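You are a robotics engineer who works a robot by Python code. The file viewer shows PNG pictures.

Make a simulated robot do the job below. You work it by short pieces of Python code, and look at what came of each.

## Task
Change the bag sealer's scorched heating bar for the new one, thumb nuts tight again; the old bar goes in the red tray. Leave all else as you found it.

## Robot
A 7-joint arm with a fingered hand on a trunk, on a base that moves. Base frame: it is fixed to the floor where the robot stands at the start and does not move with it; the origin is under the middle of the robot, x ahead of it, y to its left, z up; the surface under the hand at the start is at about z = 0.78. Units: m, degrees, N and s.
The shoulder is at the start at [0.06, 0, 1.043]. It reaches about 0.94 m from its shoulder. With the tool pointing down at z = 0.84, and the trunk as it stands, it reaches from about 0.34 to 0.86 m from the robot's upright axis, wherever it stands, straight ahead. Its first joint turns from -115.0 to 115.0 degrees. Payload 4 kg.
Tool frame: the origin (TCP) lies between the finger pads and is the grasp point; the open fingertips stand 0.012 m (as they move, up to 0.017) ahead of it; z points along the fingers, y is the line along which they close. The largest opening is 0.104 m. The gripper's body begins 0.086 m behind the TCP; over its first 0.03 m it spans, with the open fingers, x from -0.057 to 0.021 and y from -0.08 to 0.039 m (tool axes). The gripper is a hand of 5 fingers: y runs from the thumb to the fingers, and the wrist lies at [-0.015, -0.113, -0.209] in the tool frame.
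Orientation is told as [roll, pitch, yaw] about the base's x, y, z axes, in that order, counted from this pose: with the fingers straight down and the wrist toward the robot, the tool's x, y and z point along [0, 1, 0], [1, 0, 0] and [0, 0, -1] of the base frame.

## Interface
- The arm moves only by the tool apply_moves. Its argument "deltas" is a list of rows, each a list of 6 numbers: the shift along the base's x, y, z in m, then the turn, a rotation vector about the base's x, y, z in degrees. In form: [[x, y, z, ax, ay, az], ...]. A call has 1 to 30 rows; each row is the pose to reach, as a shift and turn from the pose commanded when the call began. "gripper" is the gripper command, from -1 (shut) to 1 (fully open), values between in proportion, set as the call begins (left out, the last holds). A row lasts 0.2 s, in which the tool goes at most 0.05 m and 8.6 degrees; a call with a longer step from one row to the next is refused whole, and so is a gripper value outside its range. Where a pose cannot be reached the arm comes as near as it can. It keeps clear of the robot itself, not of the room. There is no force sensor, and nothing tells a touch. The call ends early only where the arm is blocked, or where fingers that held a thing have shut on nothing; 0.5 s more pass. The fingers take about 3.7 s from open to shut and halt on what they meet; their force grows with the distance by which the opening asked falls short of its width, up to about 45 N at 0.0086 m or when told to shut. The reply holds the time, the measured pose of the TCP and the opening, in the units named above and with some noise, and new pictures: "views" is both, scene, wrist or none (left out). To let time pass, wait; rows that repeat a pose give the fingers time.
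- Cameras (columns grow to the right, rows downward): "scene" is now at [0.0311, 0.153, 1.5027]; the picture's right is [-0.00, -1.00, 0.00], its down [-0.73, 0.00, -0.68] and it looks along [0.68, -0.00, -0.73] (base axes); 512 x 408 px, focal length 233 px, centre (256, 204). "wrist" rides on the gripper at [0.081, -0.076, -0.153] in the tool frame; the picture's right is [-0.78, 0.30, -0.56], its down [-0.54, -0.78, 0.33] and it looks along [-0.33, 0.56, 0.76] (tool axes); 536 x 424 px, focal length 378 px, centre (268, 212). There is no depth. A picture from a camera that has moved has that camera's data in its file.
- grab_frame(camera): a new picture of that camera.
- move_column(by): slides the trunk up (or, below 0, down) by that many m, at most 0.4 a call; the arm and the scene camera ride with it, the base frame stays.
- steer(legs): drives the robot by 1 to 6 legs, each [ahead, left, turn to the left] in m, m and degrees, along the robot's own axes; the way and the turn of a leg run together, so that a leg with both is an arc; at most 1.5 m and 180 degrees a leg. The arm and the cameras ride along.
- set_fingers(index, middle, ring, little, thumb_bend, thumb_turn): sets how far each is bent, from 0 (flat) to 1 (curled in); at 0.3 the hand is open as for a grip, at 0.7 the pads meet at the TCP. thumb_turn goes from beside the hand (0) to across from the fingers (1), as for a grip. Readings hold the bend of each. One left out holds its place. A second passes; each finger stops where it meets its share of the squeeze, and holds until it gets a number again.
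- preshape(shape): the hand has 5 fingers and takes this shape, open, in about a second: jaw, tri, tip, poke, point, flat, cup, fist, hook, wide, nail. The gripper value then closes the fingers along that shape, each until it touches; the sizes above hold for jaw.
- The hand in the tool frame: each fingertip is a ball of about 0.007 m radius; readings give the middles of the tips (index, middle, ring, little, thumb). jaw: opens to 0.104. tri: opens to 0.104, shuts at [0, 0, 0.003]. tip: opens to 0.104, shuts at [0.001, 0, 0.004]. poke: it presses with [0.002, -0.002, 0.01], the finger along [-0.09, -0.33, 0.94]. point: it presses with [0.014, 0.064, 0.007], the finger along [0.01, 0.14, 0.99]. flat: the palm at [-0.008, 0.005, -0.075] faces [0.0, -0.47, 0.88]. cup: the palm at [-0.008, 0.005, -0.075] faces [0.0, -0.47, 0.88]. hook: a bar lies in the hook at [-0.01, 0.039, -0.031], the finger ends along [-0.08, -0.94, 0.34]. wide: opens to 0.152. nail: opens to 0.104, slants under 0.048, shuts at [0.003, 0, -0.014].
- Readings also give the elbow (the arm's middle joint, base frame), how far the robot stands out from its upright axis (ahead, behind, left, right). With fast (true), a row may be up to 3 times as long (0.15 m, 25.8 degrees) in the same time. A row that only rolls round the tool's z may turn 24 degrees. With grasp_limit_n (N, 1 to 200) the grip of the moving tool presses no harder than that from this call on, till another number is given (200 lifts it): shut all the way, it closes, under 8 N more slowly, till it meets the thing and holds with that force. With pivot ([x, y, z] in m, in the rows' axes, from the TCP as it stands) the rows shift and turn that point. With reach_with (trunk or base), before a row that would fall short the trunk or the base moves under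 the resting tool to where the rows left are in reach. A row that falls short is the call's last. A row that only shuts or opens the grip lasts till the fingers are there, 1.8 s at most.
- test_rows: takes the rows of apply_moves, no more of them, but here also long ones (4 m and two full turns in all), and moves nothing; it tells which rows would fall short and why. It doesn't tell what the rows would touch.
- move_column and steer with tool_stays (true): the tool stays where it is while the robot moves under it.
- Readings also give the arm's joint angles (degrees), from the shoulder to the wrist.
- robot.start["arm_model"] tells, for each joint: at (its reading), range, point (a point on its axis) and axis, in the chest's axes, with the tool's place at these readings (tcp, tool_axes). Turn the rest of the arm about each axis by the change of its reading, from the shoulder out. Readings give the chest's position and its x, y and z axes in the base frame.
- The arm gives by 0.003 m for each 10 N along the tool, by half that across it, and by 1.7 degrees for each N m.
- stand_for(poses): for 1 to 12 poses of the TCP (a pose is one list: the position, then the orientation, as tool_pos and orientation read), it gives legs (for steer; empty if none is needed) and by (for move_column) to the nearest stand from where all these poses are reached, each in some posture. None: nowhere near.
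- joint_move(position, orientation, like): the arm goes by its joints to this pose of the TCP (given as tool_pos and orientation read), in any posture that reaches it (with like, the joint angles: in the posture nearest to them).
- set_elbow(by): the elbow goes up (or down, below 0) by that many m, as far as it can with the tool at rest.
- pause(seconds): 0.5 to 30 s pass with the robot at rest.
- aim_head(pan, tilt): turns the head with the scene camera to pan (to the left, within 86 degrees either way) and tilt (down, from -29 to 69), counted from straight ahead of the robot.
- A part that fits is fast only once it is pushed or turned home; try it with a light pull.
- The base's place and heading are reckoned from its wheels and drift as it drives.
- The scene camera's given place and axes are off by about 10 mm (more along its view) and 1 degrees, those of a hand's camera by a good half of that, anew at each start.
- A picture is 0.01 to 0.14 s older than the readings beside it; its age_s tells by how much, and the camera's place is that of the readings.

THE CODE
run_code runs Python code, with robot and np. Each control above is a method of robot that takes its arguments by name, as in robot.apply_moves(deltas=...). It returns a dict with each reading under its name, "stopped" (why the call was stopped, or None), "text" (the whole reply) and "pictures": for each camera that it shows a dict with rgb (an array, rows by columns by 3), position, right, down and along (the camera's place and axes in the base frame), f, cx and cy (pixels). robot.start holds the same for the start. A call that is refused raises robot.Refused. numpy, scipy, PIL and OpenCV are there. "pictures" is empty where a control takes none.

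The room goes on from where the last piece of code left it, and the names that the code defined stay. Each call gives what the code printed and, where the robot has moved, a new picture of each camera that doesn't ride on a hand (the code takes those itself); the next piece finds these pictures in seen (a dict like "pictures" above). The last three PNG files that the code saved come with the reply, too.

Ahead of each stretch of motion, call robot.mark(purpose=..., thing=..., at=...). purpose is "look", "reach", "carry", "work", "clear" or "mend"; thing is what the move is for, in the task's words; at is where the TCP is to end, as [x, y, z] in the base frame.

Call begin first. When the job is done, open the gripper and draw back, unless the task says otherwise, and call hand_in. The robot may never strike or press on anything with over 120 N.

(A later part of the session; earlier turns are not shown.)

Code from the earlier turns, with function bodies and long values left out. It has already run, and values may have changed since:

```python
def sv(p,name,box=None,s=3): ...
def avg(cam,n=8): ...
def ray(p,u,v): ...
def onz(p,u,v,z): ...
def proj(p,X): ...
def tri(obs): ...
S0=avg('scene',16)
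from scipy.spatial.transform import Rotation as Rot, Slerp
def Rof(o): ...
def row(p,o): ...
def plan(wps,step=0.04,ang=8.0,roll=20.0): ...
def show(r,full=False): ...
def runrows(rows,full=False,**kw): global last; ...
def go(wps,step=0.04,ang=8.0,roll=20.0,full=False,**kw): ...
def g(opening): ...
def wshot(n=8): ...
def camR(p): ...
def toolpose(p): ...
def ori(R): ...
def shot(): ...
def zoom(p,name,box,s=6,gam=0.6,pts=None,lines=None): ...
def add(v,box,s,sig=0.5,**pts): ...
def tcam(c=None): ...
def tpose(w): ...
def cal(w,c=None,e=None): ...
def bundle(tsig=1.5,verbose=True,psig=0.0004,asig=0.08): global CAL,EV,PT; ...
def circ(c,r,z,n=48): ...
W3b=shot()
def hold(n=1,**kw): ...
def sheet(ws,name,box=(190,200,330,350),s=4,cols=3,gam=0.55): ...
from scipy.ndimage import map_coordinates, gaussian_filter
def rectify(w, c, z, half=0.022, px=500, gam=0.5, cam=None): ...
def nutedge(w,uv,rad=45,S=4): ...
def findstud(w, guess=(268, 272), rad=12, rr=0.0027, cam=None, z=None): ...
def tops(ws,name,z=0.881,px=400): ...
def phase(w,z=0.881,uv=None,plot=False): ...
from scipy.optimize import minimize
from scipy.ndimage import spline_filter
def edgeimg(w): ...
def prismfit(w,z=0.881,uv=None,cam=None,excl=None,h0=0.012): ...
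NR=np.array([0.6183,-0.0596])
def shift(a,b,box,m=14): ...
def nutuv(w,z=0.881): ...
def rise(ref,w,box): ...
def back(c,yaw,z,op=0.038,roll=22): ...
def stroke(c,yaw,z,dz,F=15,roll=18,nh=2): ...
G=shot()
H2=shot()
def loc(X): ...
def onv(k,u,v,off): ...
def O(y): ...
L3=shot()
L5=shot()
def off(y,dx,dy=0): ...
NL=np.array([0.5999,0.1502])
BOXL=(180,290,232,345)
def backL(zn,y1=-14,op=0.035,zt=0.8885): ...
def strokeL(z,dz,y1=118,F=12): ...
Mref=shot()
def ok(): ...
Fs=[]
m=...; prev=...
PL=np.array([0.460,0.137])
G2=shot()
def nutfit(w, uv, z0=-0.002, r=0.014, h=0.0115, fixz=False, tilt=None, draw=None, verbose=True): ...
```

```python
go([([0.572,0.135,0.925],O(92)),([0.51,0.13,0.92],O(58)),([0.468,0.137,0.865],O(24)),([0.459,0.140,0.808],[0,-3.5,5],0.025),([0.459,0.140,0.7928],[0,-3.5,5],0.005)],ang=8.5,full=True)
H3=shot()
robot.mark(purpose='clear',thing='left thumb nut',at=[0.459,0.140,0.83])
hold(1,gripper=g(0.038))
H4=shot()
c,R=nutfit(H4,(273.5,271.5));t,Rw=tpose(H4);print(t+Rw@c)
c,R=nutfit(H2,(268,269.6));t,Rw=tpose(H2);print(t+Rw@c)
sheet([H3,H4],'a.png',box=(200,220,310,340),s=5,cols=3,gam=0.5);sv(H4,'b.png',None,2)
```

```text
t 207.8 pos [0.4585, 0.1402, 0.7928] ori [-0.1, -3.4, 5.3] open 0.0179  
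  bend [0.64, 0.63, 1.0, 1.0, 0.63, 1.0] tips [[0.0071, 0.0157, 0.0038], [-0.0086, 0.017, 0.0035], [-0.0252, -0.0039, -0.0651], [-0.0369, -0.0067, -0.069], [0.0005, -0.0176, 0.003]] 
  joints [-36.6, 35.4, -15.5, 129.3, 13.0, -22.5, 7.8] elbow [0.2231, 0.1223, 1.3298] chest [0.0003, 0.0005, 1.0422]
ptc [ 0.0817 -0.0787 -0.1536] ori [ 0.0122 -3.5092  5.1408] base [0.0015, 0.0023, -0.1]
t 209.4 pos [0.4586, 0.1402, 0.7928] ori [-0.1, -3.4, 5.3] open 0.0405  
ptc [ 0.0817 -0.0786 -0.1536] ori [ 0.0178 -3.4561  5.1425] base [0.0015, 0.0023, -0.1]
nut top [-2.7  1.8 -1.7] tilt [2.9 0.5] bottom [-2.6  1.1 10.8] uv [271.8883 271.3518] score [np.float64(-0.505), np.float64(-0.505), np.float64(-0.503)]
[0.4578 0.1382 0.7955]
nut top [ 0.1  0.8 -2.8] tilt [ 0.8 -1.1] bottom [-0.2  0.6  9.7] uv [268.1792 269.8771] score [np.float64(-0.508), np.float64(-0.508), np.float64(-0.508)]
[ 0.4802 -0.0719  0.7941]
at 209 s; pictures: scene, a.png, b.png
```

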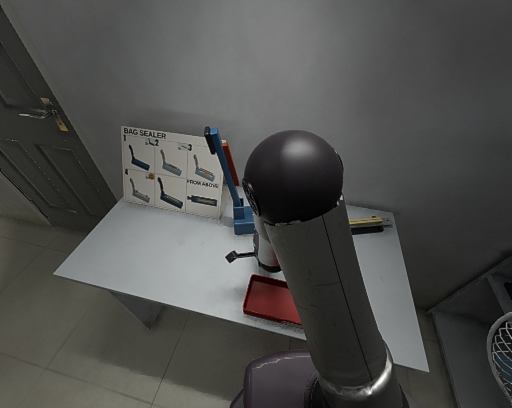

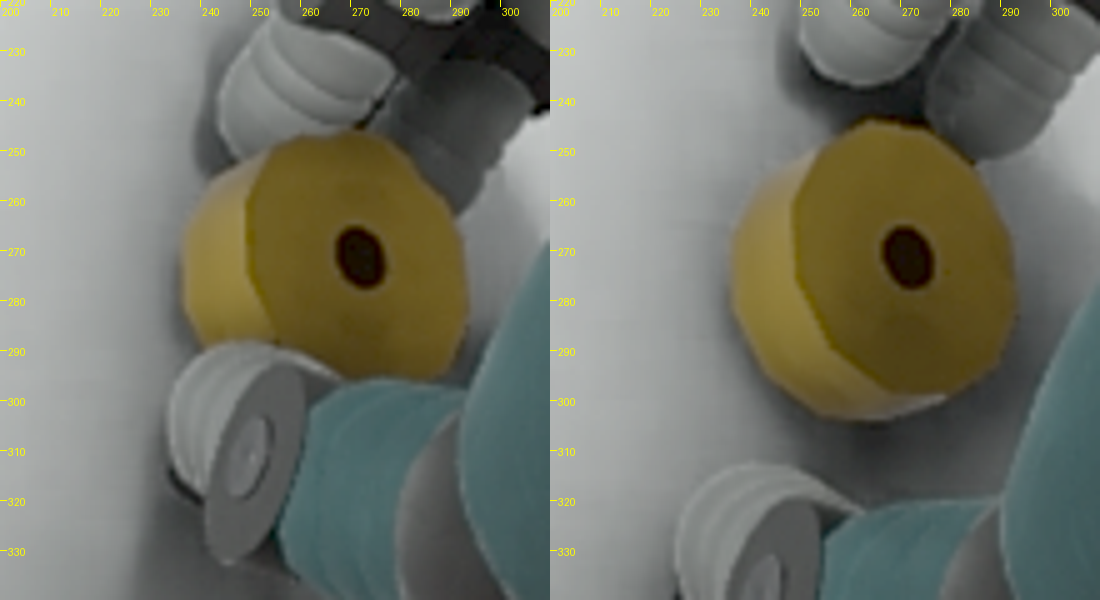

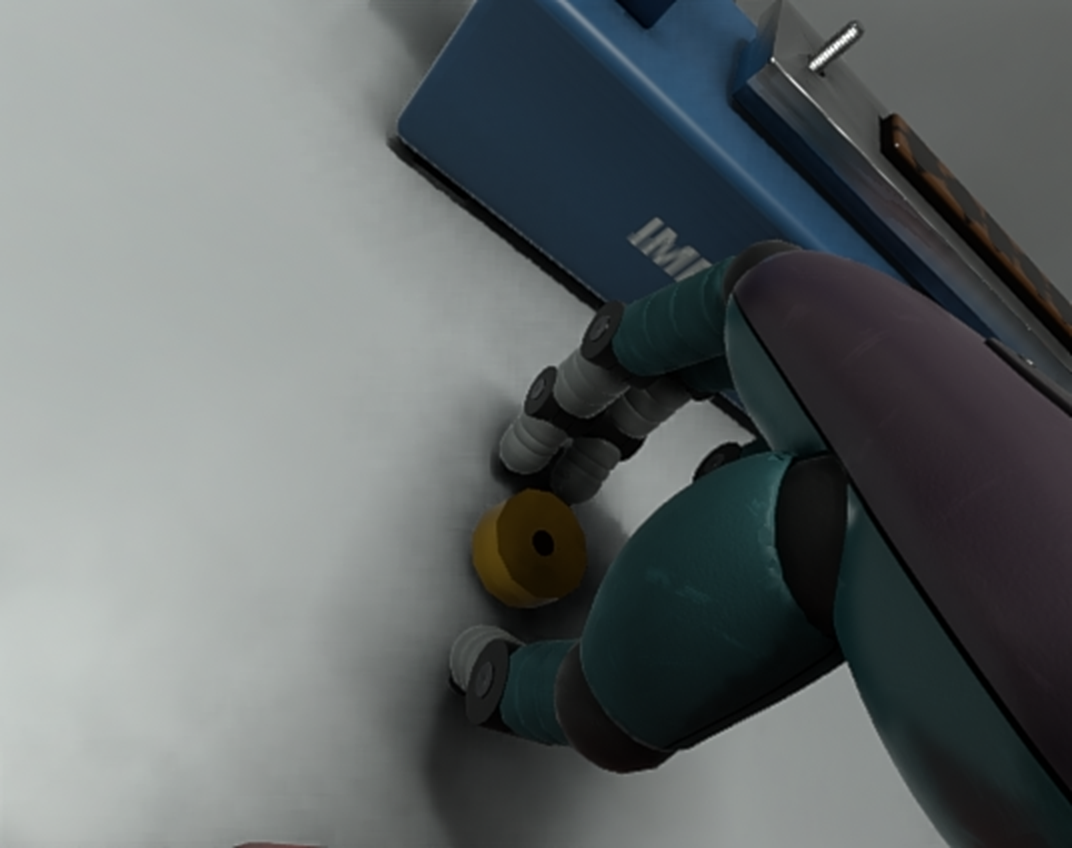

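```python
NUTL=np.array([0.458,0.138]);NUTR=np.array([0.4797,-0.0722])
MID=(NL+NR)/2;YS=np.degrees(np.arctan2(-(NL-NR)[0],(NL-NR)[1]));print(MID,YS)
robot.mark(purpose='reach',thing='clamp frame over the heating bar',at=[*MID,0.867])
go([([0.459,0.138,0.83],[0,-2,5],0.025),([0.48,0.12,0.885],5),([0.55,0.08,0.912],YS),([*MID,0.90],YS,0.03)],gripper=g(0.06),full=True)
K1=shot();sv(K1,'a.png',None,2)
```

```text
[0.6091 0.0453] 5.012162835089776
t 212.0 pos [0.6064, 0.046, 0.899] ori [0.1, 0.2, 4.9] open 0.0597  
  bend [0.47, 0.47, 0.95, 0.96, 0.47, 1.0] tips [[0.0079, 0.0368, 0.004], [-0.0097, 0.0366, 0.0037], [-0.0255, -0.0064, -0.0544], [-0.0363, -0.0084, -0.0609], [0.0, -0.0381, 0.0031]] 
  joints [-4.2, 30.2, -2.0, 102.2, 12.7, 10.9, -13.8] elbow [0.2364, 0.0139, 1.3472] chest [0.0007, 0.0, 1.0422]
ptc [ 0.0807 -0.0766 -0.153 ] ori [ 0.1717 -0.0027  4.8709] base [0.0015, 0.0023, -0.1]
at 212 s; pictures: scene, a.png
```

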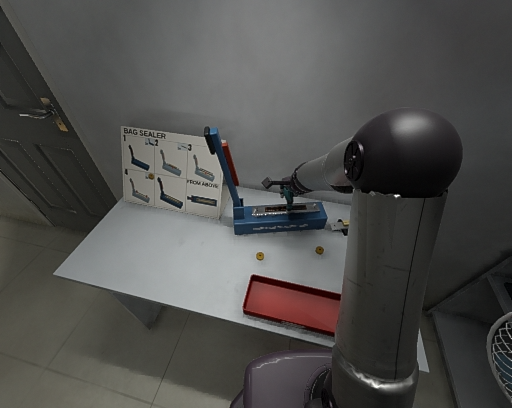

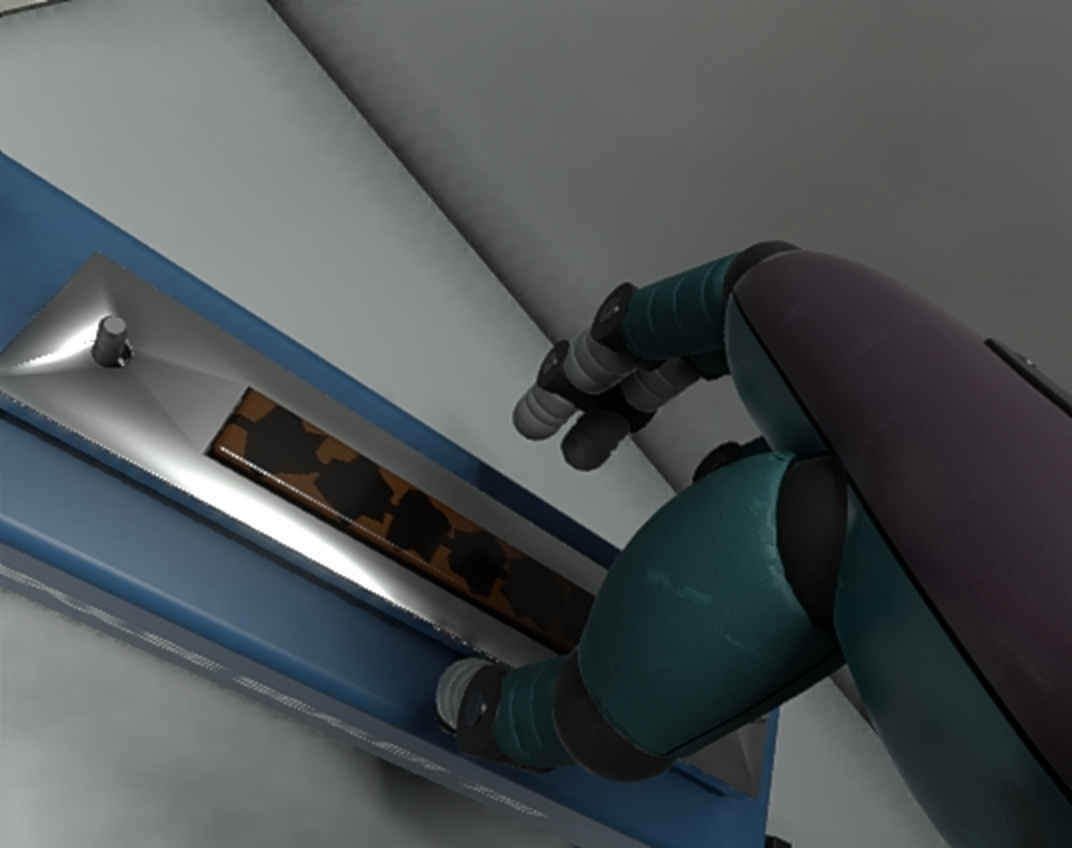

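```python
k=cal(K1);print(onz(k,114/2,325/2,0.882),onz(k,756/2,796/2,0.8673),onz(k,98/2,252/2,0.8673),tpose(K1)[0])
go([([*MID,0.867],YS,0.012)])
K2=shot()
hold(1,gripper=-1,grasp_limit_n=18,full=True)
K3=shot()
sv(K2,'a.png',None,2);sv(K3,'b.png',None,2)
```

```text
[0.5989 0.1495 0.882 ] [ 0.5993 -0.0772  0.8673] [0.6189 0.1666 0.8673] [0.6059 0.0457 0.8994]
t 213.1 pos [0.608, 0.0467, 0.867] ori [0.0, 0.1, 4.9] open 0.0597  
ptc [ 0.0814 -0.0759 -0.1524] ori [0.1271 0.0347 4.8485] base [0.0015, 0.0023, -0.1]
t 214.9 pos [0.6085, 0.0467, 0.8669] ori [0.0, 0.1, 4.9] open 0.0344  
  bend [0.56, 0.57, 0.99, 1.0, 0.55, 1.0] tips [[0.0087, 0.0237, 0.0041], [-0.0085, 0.0236, 0.0038], [-0.0247, -0.0065, -0.0605], [-0.0364, -0.0077, -0.0662], [0.0003, -0.0269, 0.0024]] 
  joints [-2.8, 34.1, -0.1, 102.7, 12.9, 6.3, -14.5] elbow [0.2585, 0.0113, 1.3321] chest [0.0015, 0.0007, 1.0423]
ptc [ 0.0814 -0.076  -0.1523] ori [ 0.0989 -0.029   4.8106] base [0.0015, 0.0023, -0.1]
at 215 s; pictures: scene, a.png, b.png
```

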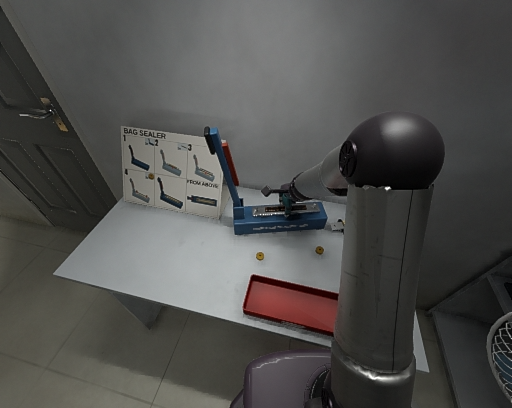

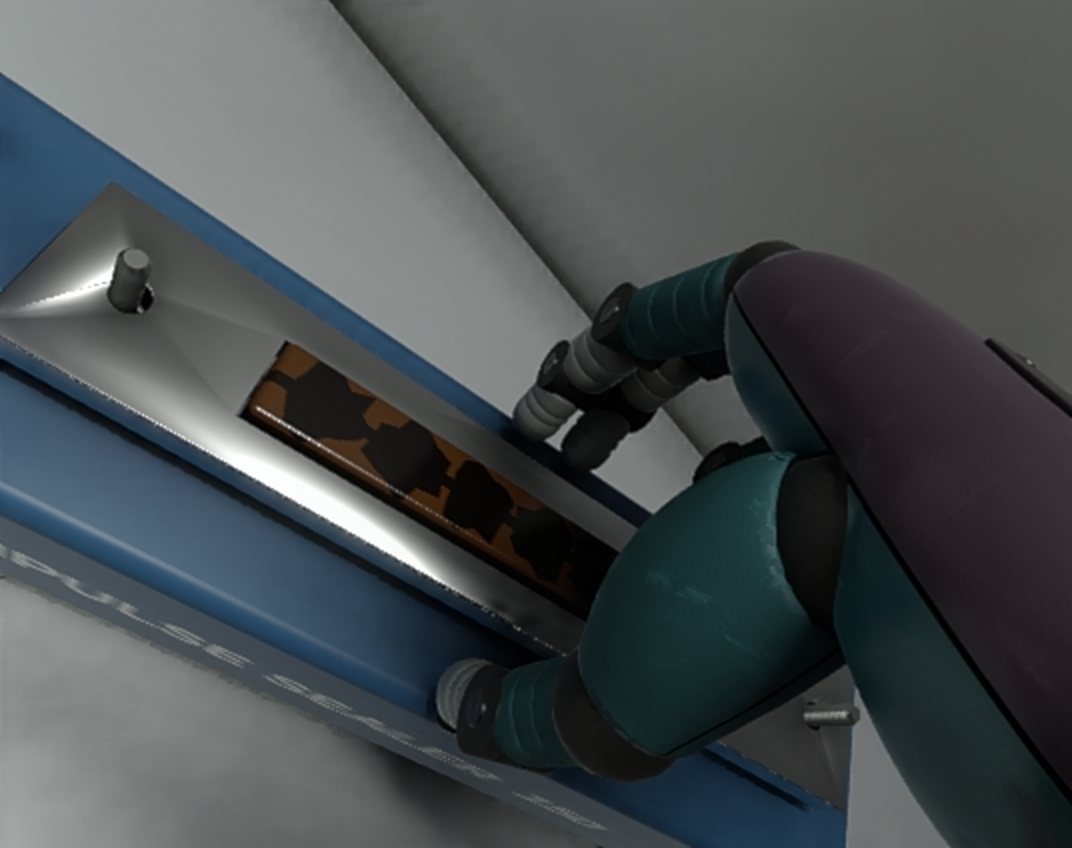

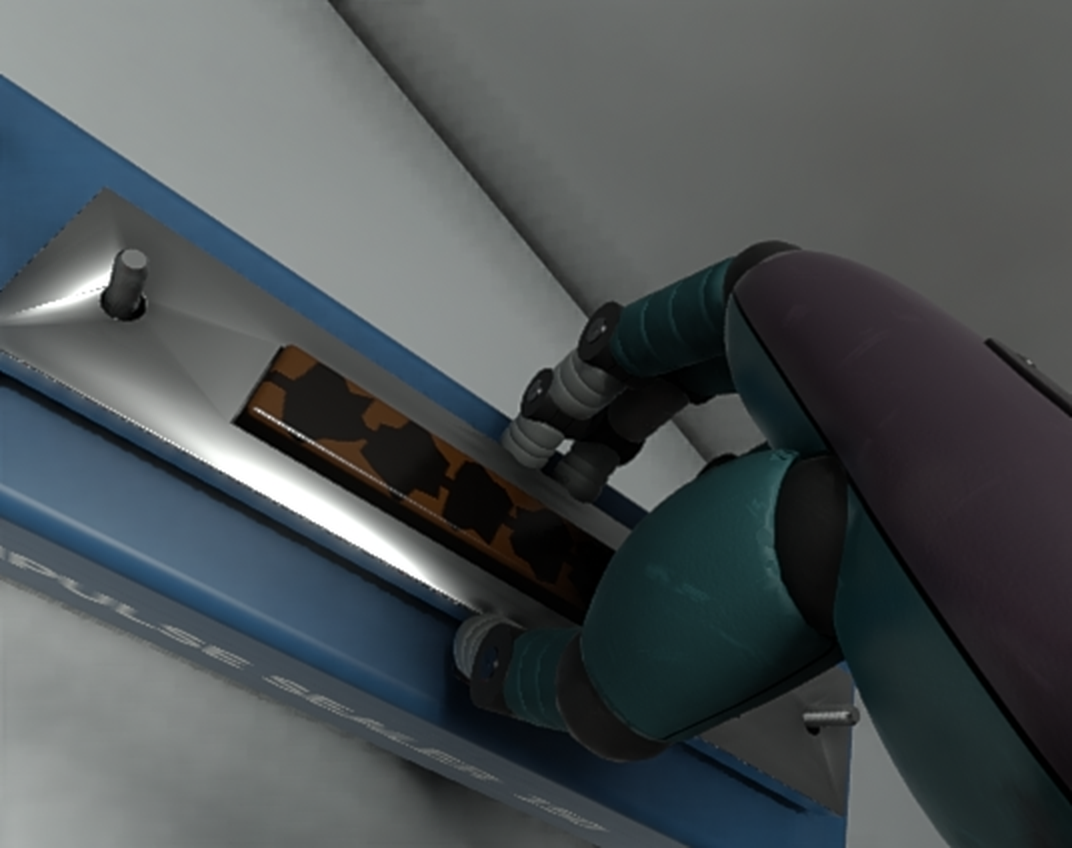

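```python
FP=(NUTL+NUTR)/2;FY=np.degrees(np.arctan2(-(NUTL-NUTR)[0],(NUTL-NUTR)[1]));print(FP,FY)
robot.mark(purpose='carry',thing='clamp frame over the heating bar',at=[*FP,0.802])
m2=MID+[0.0008,-0.0003]
go([([*m2,0.895],YS,0.005),([*m2,0.902],YS,0.01)],full=True)
K4=shot();sv(K4,'a.png',None,2)
```

```text
[0.4688 0.0329] 5.894051238547473
t 216.8 pos [0.6101, 0.0454, 0.9014] ori [0.0, 0.1, 4.9] open 0.0343  
  bend [0.57, 0.57, 1.0, 1.0, 0.55, 1.0] tips [[0.0087, 0.0237, 0.0041], [-0.0077, 0.023, 0.0037], [-0.0261, -0.0038, -0.0658], [-0.0366, -0.0063, -0.07], [0.0003, -0.0269, 0.0024]] 
  joints [-4.5, 30.2, -2.3, 101.6, 12.4, 11.4, -13.3] elbow [0.2356, 0.0144, 1.347] chest [0.0013, 0.0007, 1.0423]
ptc [ 0.0825 -0.0772 -0.1524] ori [ 0.0836 -0.0667  4.857 ] base [0.0015, 0.0023, -0.1]
at 217 s; pictures: scene, a.png
```

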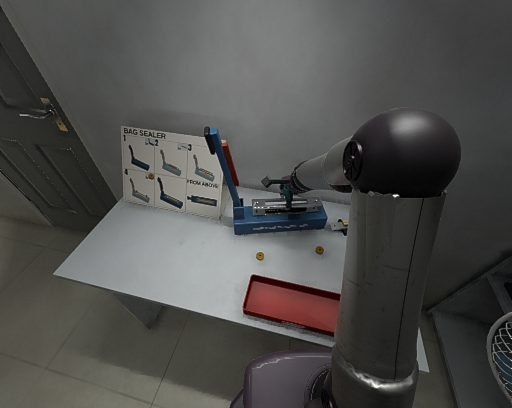

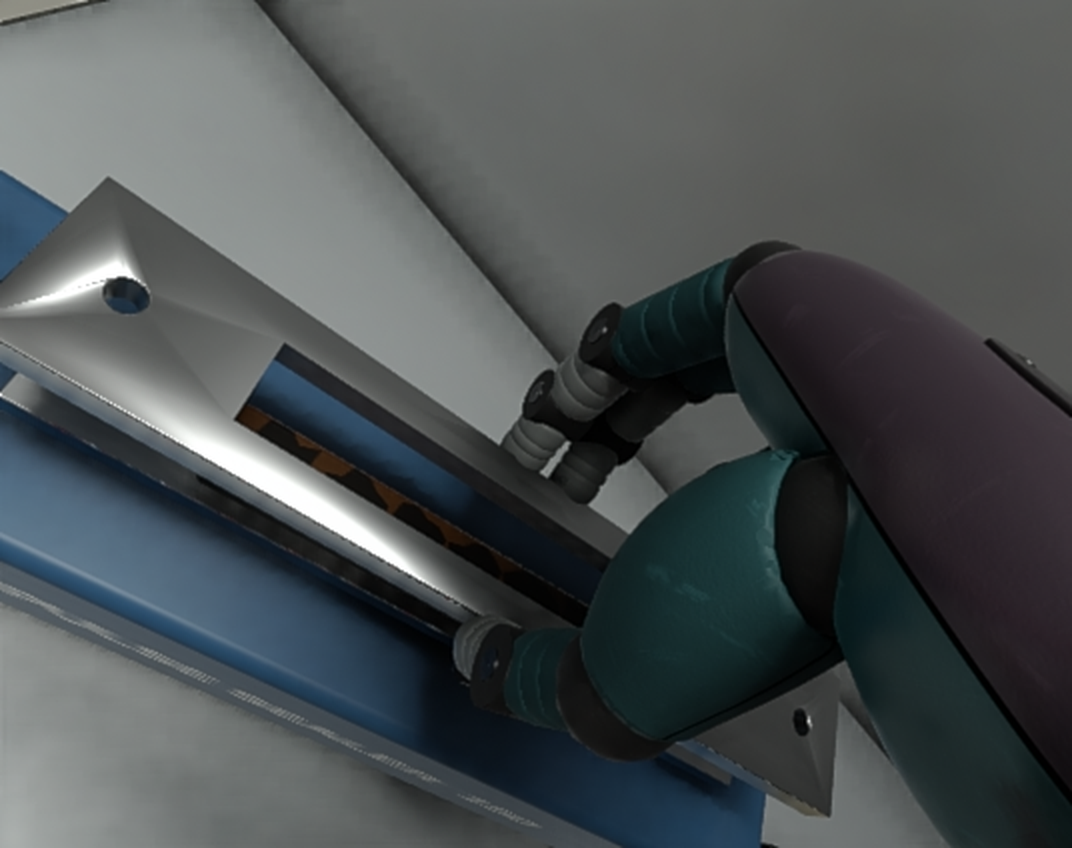

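```python
fp=FP+[0.0012,0.0005]
go([([0.57,0.042,0.905],YS,0.025),([0.50,0.036,0.89],FY,0.03),([0.474,0.034,0.85],FY,0.03),([*fp,0.814],FY,0.02),([*fp,0.8022],FY,0.004)],full=True)
K5=shot();sv(K5,'a.png',None,2)
S3=avg('scene',8);zoom(S3,'c.png',(230,190,350,280),9)
```

```text
t 219.6 pos [0.4713, 0.0336, 0.8043] ori [-0.1, -0.1, 5.6] open 0.0342  
  bend [0.57, 0.57, 1.0, 1.0, 0.55, 1.0] tips [[0.0077, 0.0242, 0.0038], [-0.009, 0.0237, 0.0043], [-0.0261, -0.0038, -0.0658], [-0.0366, -0.0063, -0.07], [0.0005, -0.0265, 0.0032]] 
  joints [13.0, 32.0, 15.8, 129.4, 11.6, -17.7, -20.2] elbow [0.2424, -0.0436, 1.3402] chest [0.0009, 0.0005, 1.0427]
ptc [ 0.0824 -0.078  -0.1518] ori [ 0.0497 -0.0795  5.6132] base [0.0015, 0.0023, -0.1]
at 220 s; pictures: scene, a.png, c.png
```

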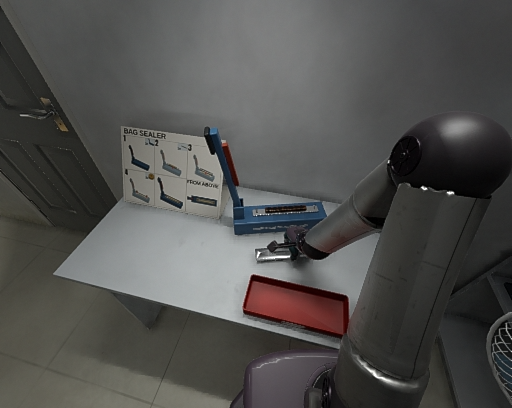

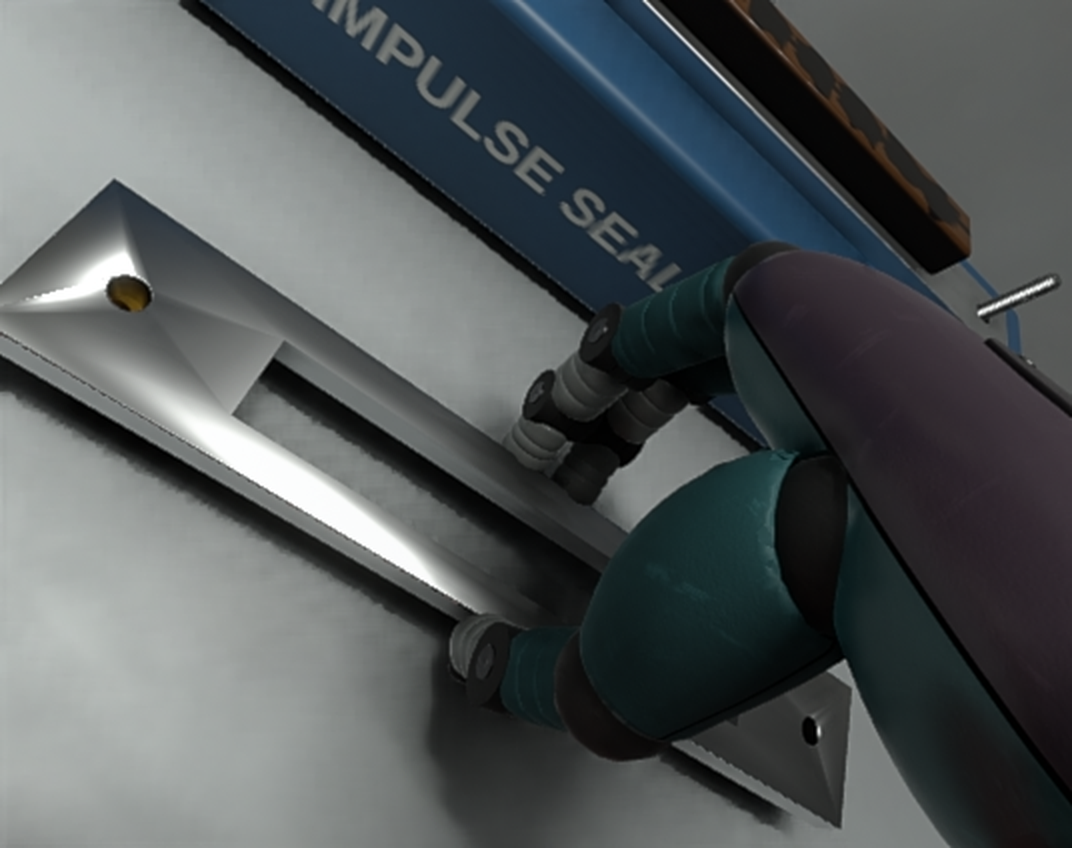

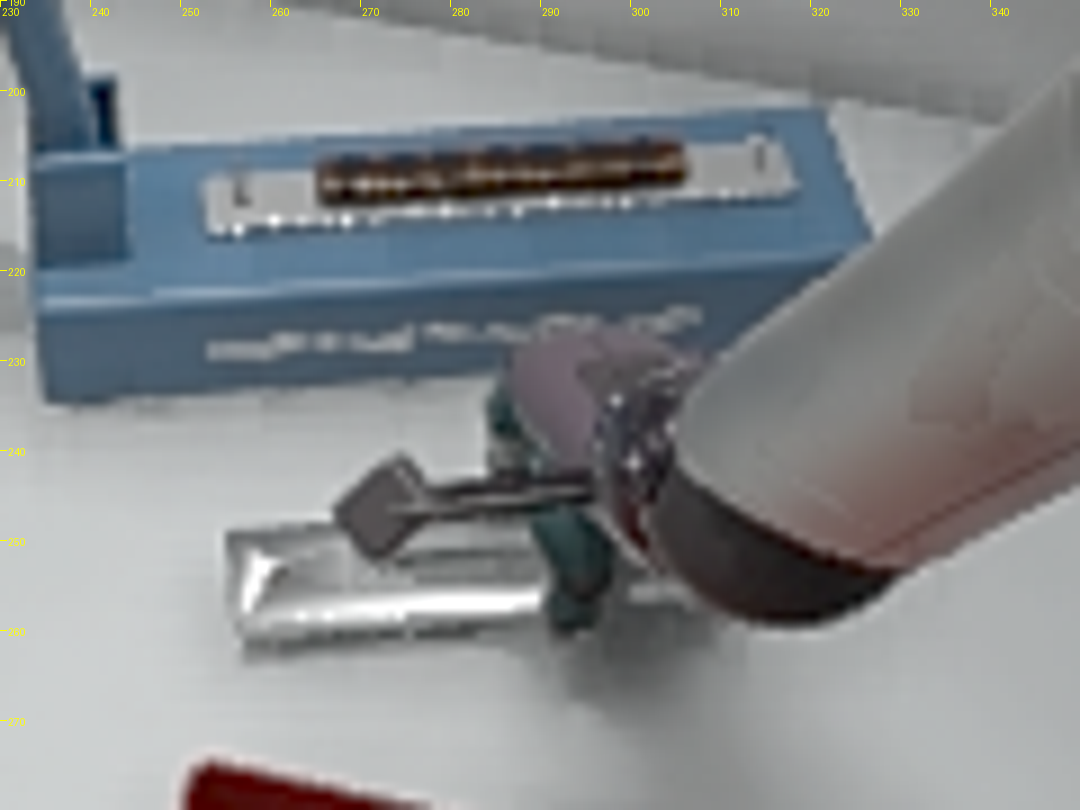

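```python
k=cal(K5)
print('ridge',loc(onv(k,934/2,273/2,-0.009)),loc(onv(k,970/2,255/2,-0.009)),'stud',loc(onv(k,1056/2,280/2,0)),loc(onv(k,982/2,313/2,0)))
robot.mark(purpose='clear',thing='clamp frame over the heating bar',at=[*fp,0.84])
hold(1,gripper=g(0.054))
K6=shot()
robot.mark(purpose='reach',thing='scorched heating bar',at=[*MID,0.871])
go([([*fp,0.835],FY,0.02),([0.49,0.036,0.885],YS),([0.56,0.042,0.908],YS),([*MID,0.895],YS,0.03)],full=True)
K7=shot();sv(K6,'a.png',None,1.5);sv(K7,'b.png',None,2)
```

```text
ridge [-0.1824 -0.009   0.8583] [-0.1825 -0.009   0.8699] stud [-0.2129 -0.      0.8799] [-0.213  -0.      0.8564]
t 221.0 pos [0.4706, 0.0343, 0.8033] ori [-0.1, 0.0, 5.6] open 0.0546  
ptc [ 0.081  -0.0773 -0.1526] ori [-0.0233 -0.0304  5.6826] base [0.0015, 0.0023, -0.1]
t 223.2 pos [0.6081, 0.0465, 0.8953] ori [-0.1, 0.0, 5.2] open 0.0547  
  bend [0.49, 0.49, 0.95, 0.96, 0.48, 1.0] tips [[0.0092, 0.0342, 0.0034], [-0.0088, 0.0337, 0.0041], [-0.0245, -0.0072, -0.0563], [-0.0359, -0.0082, -0.0622], [-0.0003, -0.0353, 0.0029]] 
  joints [-5.3, 30.9, -3.4, 101.9, 16.4, 10.7, -17.4] elbow [0.2408, 0.0174, 1.3424] chest [0.0013, 0.0007, 1.0427]
ptc [ 0.0807 -0.0761 -0.1538] ori [-0.193   0.0146  5.0819] base [0.0015, 0.0023, -0.1]
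at 223 s; pictures: scene, a.png, b.png
```

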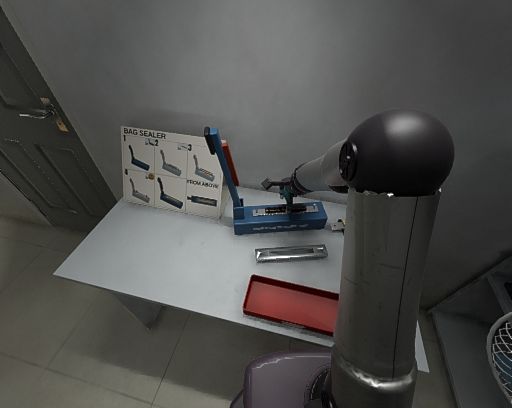

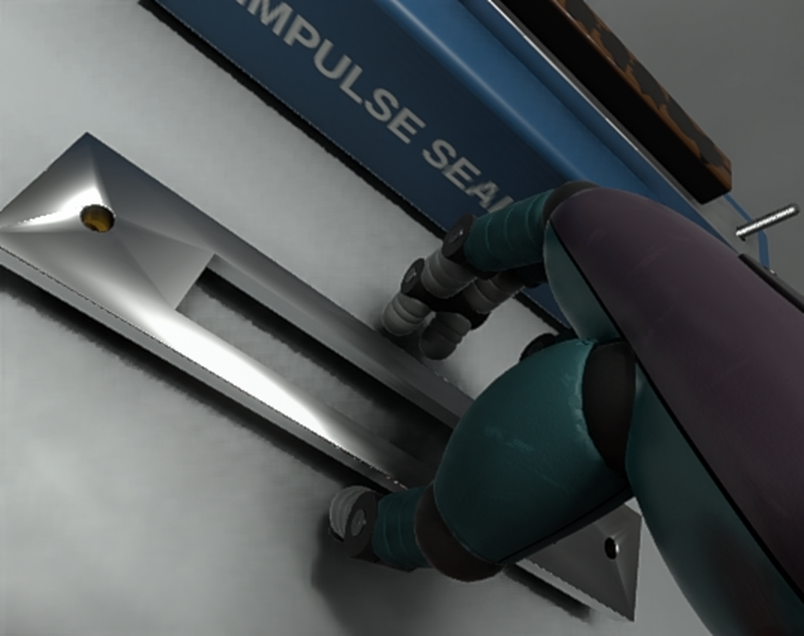

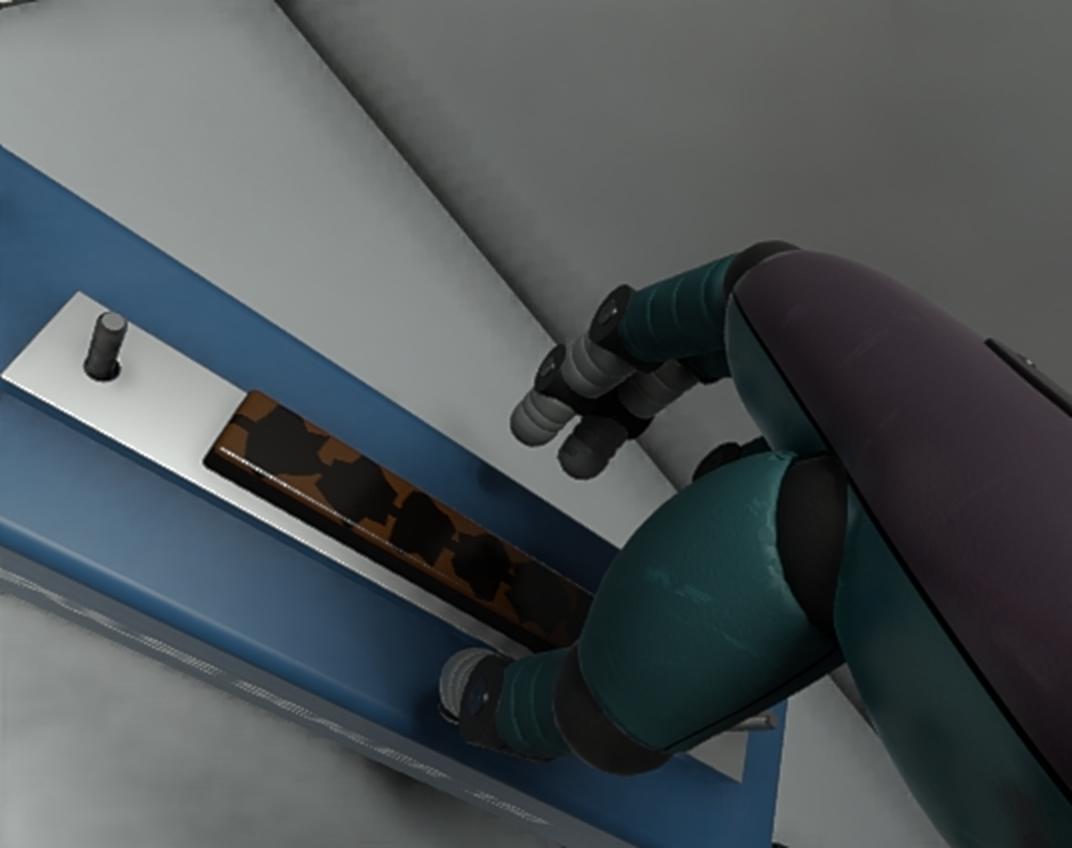

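```python
m2=MID+[0.0008,-0.0005]
go([([*m2,0.8715],YS,0.008)],gripper=g(0.034))
K8=shot()
hold(1,gripper=-1,grasp_limit_n=18,full=True)
K9=shot()
robot.mark(purpose='carry',thing='scorched heating bar',at=[0.29,0.035,0.806])
go([([*m2,0.8865],YS,0.005)],full=True)
K10=shot()
sv(K9,'a.png',None,2);sv(K10,'b.png',None,2)
```

```text
t 224.3 pos [0.6112, 0.0453, 0.8721] ori [-0.1, 0.0, 5.2] open 0.0326  
ptc [ 0.0813 -0.0771 -0.1523] ori [-0.0572 -0.0032  5.0642] base [0.0015, 0.0023, -0.1]
t 225.9 pos [0.6108, 0.0453, 0.8718] ori [-0.1, 0.0, 5.2] open 0.0133  
  bend [0.65, 0.65, 0.99, 1.0, 0.64, 1.0] tips [[0.0075, 0.0139, 0.0039], [-0.0093, 0.0147, 0.0044], [-0.025, -0.0065, -0.0605], [-0.0353, -0.0078, -0.0673], [0.0003, -0.0157, 0.0034]] 
  joints [-3.5, 33.9, -1.1, 102.2, 16.7, 7.2, -18.4] elbow [0.2553, 0.0115, 1.3358] chest [0.0011, 0.0007, 1.0427]
ptc [ 0.0813 -0.0771 -0.1523] ori [-0.046  -0.0015  5.1156] base [0.0015, 0.0023, -0.1]
t 226.9 pos [0.6099, 0.0461, 0.8865] ori [-0.1, 0.0, 5.2] open 0.0132  
  bend [0.65, 0.65, 1.0, 1.0, 0.64, 1.0] tips [[0.0075, 0.0139, 0.0039], [-0.0093, 0.0147, 0.0044], [-0.025, -0.0051, -0.0651], [-0.0368, -0.0049, -0.0705], [0.0003, -0.0157, 0.0034]] 
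  joints [-4.5, 32.1, -2.4, 101.9, 16.4, 9.3, -17.7] elbow [0.2453, 0.0159, 1.3411] chest [0.0014, 0.0007, 1.0427]
ptc [ 0.0812 -0.0762 -0.1523] ori [-0.1387 -0.007   5.1341] base [0.0015, 0.0023, -0.1]
at 227 s; pictures: scene, a.png, b.png
```

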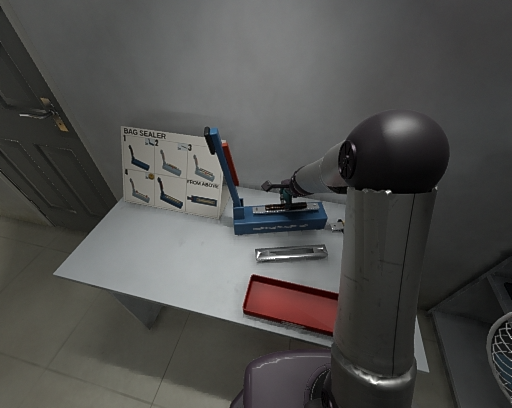

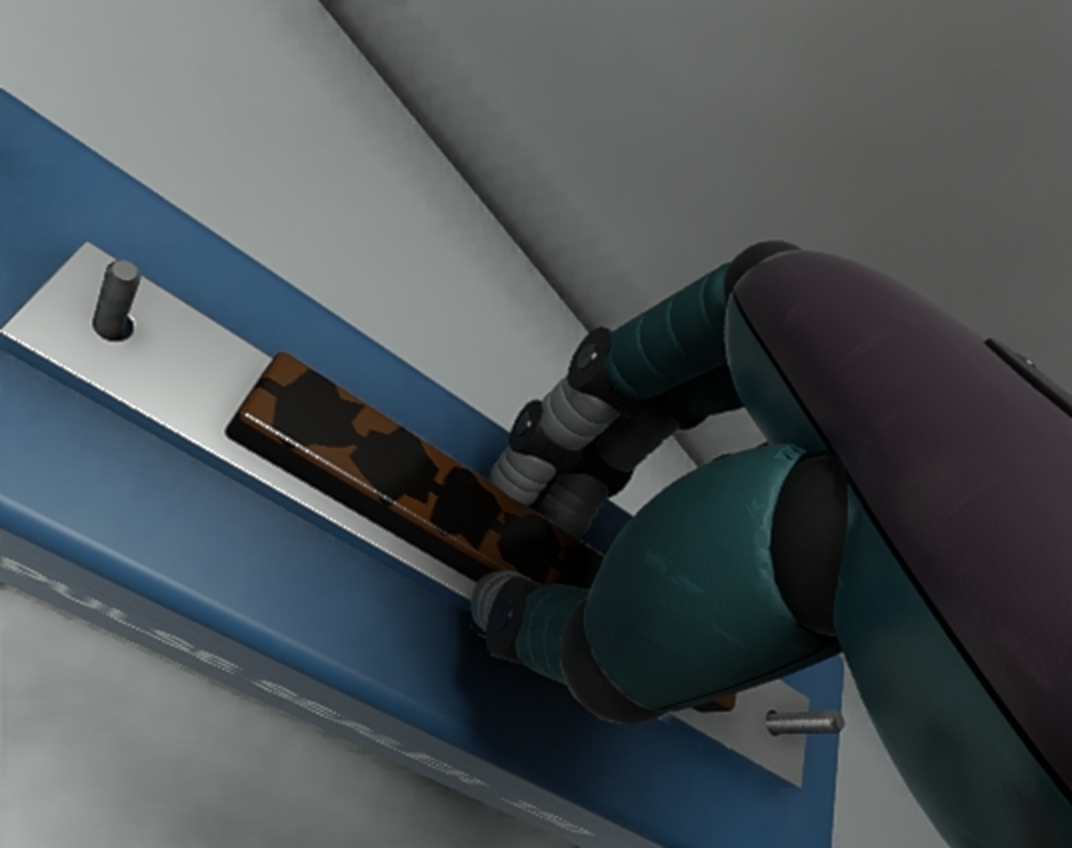

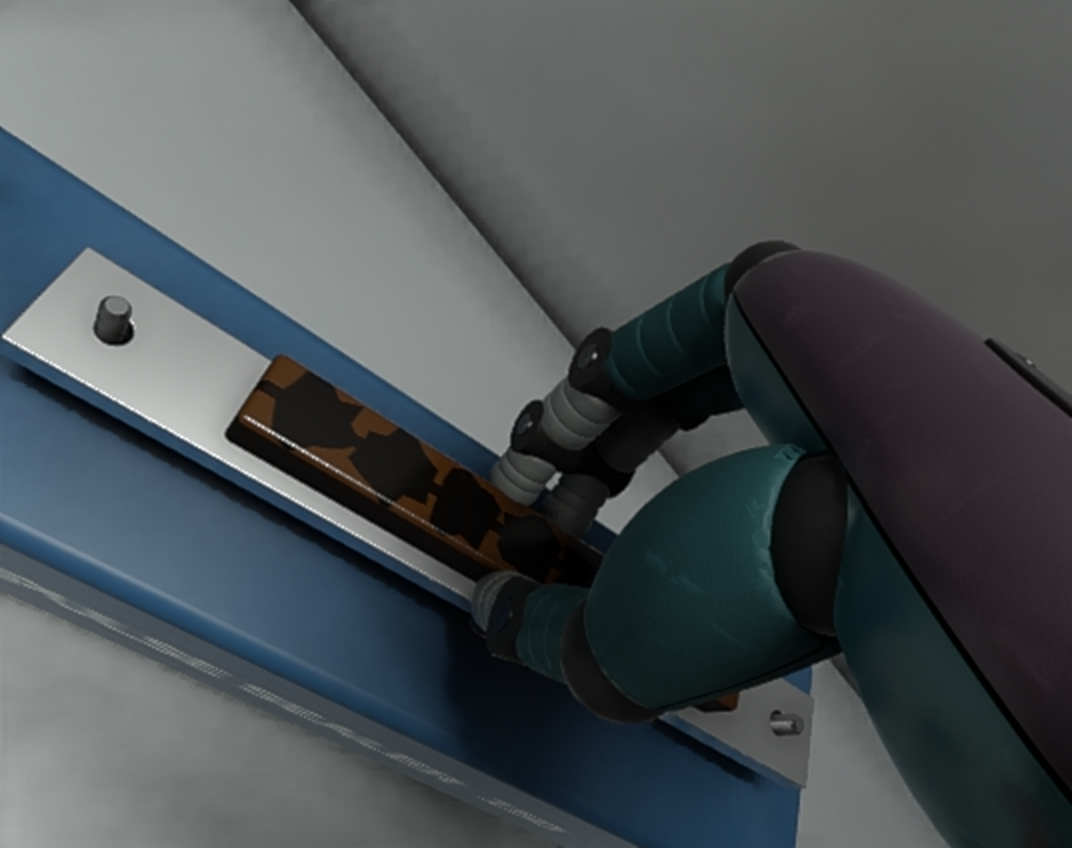

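```python
zoom(S0,'a.png',(230,260,370,350),8)
kn=[(PT['studR'],(314,203.8)),(np.r_[NL,0.882],(256.5,207.5)),(PT['h1'],(334.7,225.4)),(np.r_[NUTR,0.794],(319.6,249.6)),(np.r_[NUTL,0.794],(260.2,255.4))]
for X,uv in kn: print(proj(S0,X)-uv,onz(S0,*uv,X[2])-X)
for P in ([0.29,0.035,0.806],[0.305,0.03,0.806]):
    r=robot.test_rows(deltas=[row([*m2,0.915],[0,0,YS]),row([0.5,0.04,0.915],[0,0,0]),row([0.36,0.035,0.88],[0,0,-10]),row([P[0],P[1],0.85],[0,0,-12.7]),row(P,[0,0,-12.7])]);print(r['text'])
```

```text
[-0.3144 -1.0863] [-0.0055 -0.0002  0.    ]
[ 0.1922 -1.0895] [-0.0053  0.0007  0.    ]
[-1.1408 -1.996 ] [-0.0096 -0.0021  0.    ]
[-0.1116 -1.3989] [-0.0057  0.0007  0.    ]
[ 0.0343 -1.8246] [-0.0072  0.0003  0.    ]
would fall short: row 4, 5 (row 4: joint 4 at its end (1 is at the shoulder); short by 0.046 m and 1.0 degrees; the last pose is in reach with the trunk moved by -0.15 m; with reach_with the robot looks for a place from which the rows are in reach)
fingertips at the last pose, as now bent (base frame): [[0.305, 0.04, 0.802], [0.302, 0.024, 0.802], [0.28, 0.012, 0.871], [0.277, 0.001, 0.877], [0.274, 0.039, 0.803]]
would fall short: row 4, 5 (row 4: joint 4 at its end (1 is at the shoulder); short by 0.032 m and 1.0 degrees; the last pose is in reach with the trunk moved by -0.15 m; with reach_with the robot looks for a place from which the rows are in reach)
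fingertips at the last pose, as now bent (base frame): [[0.32, 0.035, 0.802], [0.317, 0.019, 0.802], [0.295, 0.007, 0.871], [0.292, -0.004, 0.877], [0.289, 0.034, 0.803]]
at 227 s; pictures: scene, a.png
```

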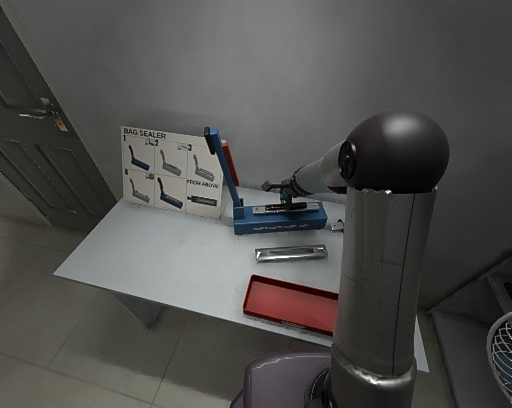

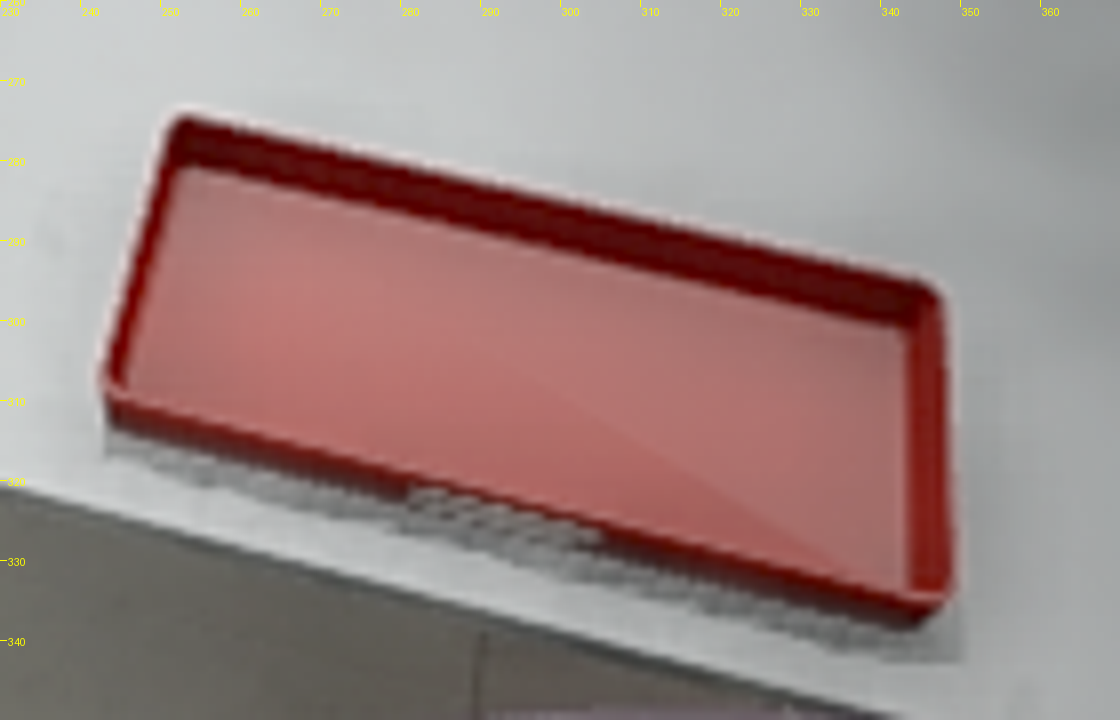

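```python
cor=np.array([0.006,0,0])
for z in (0.805,0.81,0.815):
    print(z,[onz(S0,*uv,z)[:2]+cor[:2] for uv in ((251.5,274),(348,295),(349.3,335.5),(242.5,308.5))])
print('floor',[onz(S0,*uv,0.783)[:2]+cor[:2] for uv in ((252,280),(343.5,301))])
for P,pt in (([0.309,0.03,0.806],9),([0.309,0.03,0.806],11),([0.315,0.028,0.806],8)):
    r=robot.test_rows(deltas=[row([*m2,0.915],[0,0,YS]),row([0.5,0.04,0.915],[0,0,0]),row([0.36,0.035,0.88],[0,pt*.7,-10]),row([P[0],P[1],0.85],[0,pt,-12.7]),row([P[0],P[1],0.825],[0,pt,-12.7]),row(P,[0,pt,-12.7])]);print(P,pt,r['text'][:220])
```

```text
0.805 [array([0.3826, 0.1672]), array([ 0.3151, -0.1239]), array([ 0.206 , -0.0978]), array([0.276 , 0.1919])]
0.81 [array([0.3802, 0.1671]), array([ 0.3131, -0.1219]), array([ 0.2048, -0.096 ]), array([0.2743, 0.1916])]
0.815 [array([0.3777, 0.167 ]), array([ 0.3111, -0.1199]), array([ 0.2036, -0.0942]), array([0.2726, 0.1913])]
floor [array([0.3727, 0.1658]), array([ 0.3055, -0.1139])]
[0.309, 0.03, 0.806] 9 every row is in reach
fingertips at the last pose, as now bent (base frame): [[0.324, 0.036, 0.8], [0.32, 0.019, 0.8], [0.309, 0.005, 0.871], [0.307, -0.007, 0.877], [0.293, 0.034, 0.806]]
[0.309, 0.03, 0.806] 11 every row is in reach
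fingertips at the last pose, as now bent (base frame): [[0.323, 0.036, 0.8], [0.32, 0.019, 0.8], [0.311, 0.005, 0.871], [0.309, -0.007, 0.877], [0.293, 0.034, 0.806]]
[0.315, 0.028, 0.806] 8 every row is in reach
fingertips at the last pose, as now bent (base frame): [[0.33, 0.033, 0.8], [0.326, 0.017, 0.8], [0.313, 0.003, 0.871], [0.312, -0.009, 0.877], [0.299, 0.032, 0.806]]
at 227 s; pictures: scene
```

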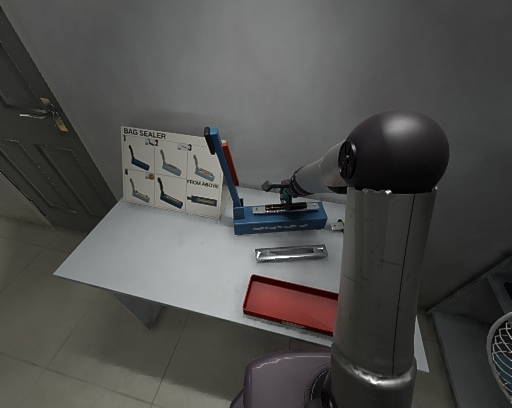

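```python
TP=np.array([0.301,0.033]);TY=-13.2
r=robot.test_rows(deltas=[row([*m2,0.915],[0,0,YS]),row([0.5,0.04,0.915],[0,2,0]),row([0.36,0.035,0.88],[0,9,-10]),row([*TP,0.85],[0,11,TY]),row([*TP,0.825],[0,11,TY]),row([*TP,0.806],[0,11,TY])]);print(r['text'][:200])
assert r['text'].startswith('every')
robot.mark(purpose='carry',thing='scorched heating bar',at=[*TP,0.807])
go([([*m2,0.905],YS,0.005),([*m2,0.916],YS,0.012)])
K11=shot()
go([([0.58,0.044,0.92],[0,0,4]),([0.5,0.04,0.915],[0,2,0]),([0.36,0.035,0.88],[0,9,-10]),([*TP,0.85],[0,11,TY],0.03)],full=True)
K12=shot();sv(K11,'a.png',None,1.5);sv(K12,'b.png',None,2)
```

```text
every row is in reach
fingertips at the last pose, as now bent (base frame): [[0.315, 0.038, 0.8], [0.311, 0.022, 0.8], [0.303, 0.008, 0.871], [0.301, -0.004, 0.877], [0.285, 0.037, 0.806]]
t 228.5 pos [0.6104, 0.0455, 0.916] ori [-0.1, 0.1, 5.0] open 0.0132  
ptc [ 0.0816 -0.0778 -0.1526] ori [-0.0081  0.0147  5.0715] base [0.0015, 0.0023, -0.1]
t 231.8 pos [0.3003, 0.0348, 0.8497] ori [0.1, 10.9, -13.2] open 0.0132  
  bend [0.65, 0.65, 1.0, 1.0, 0.64, 1.0] tips [[0.0075, 0.0139, 0.0039], [-0.008, 0.0132, 0.0046], [-0.0248, -0.0035, -0.065], [-0.0368, -0.0049, -0.0705], [0.0003, -0.0157, 0.0034]] 
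  joints [-84.2, 10.4, -74.6, 151.2, -14.1, 2.2, 39.0] elbow [0.0661, 0.0646, 1.3911] chest [0.0011, 0.0007, 1.0429]
ptc [ 0.0823 -0.0764 -0.1527] ori [  0.1205  10.9    -13.0232] base [0.0015, 0.0023, -0.1]
at 232 s; pictures: scene, a.png, b.png
```

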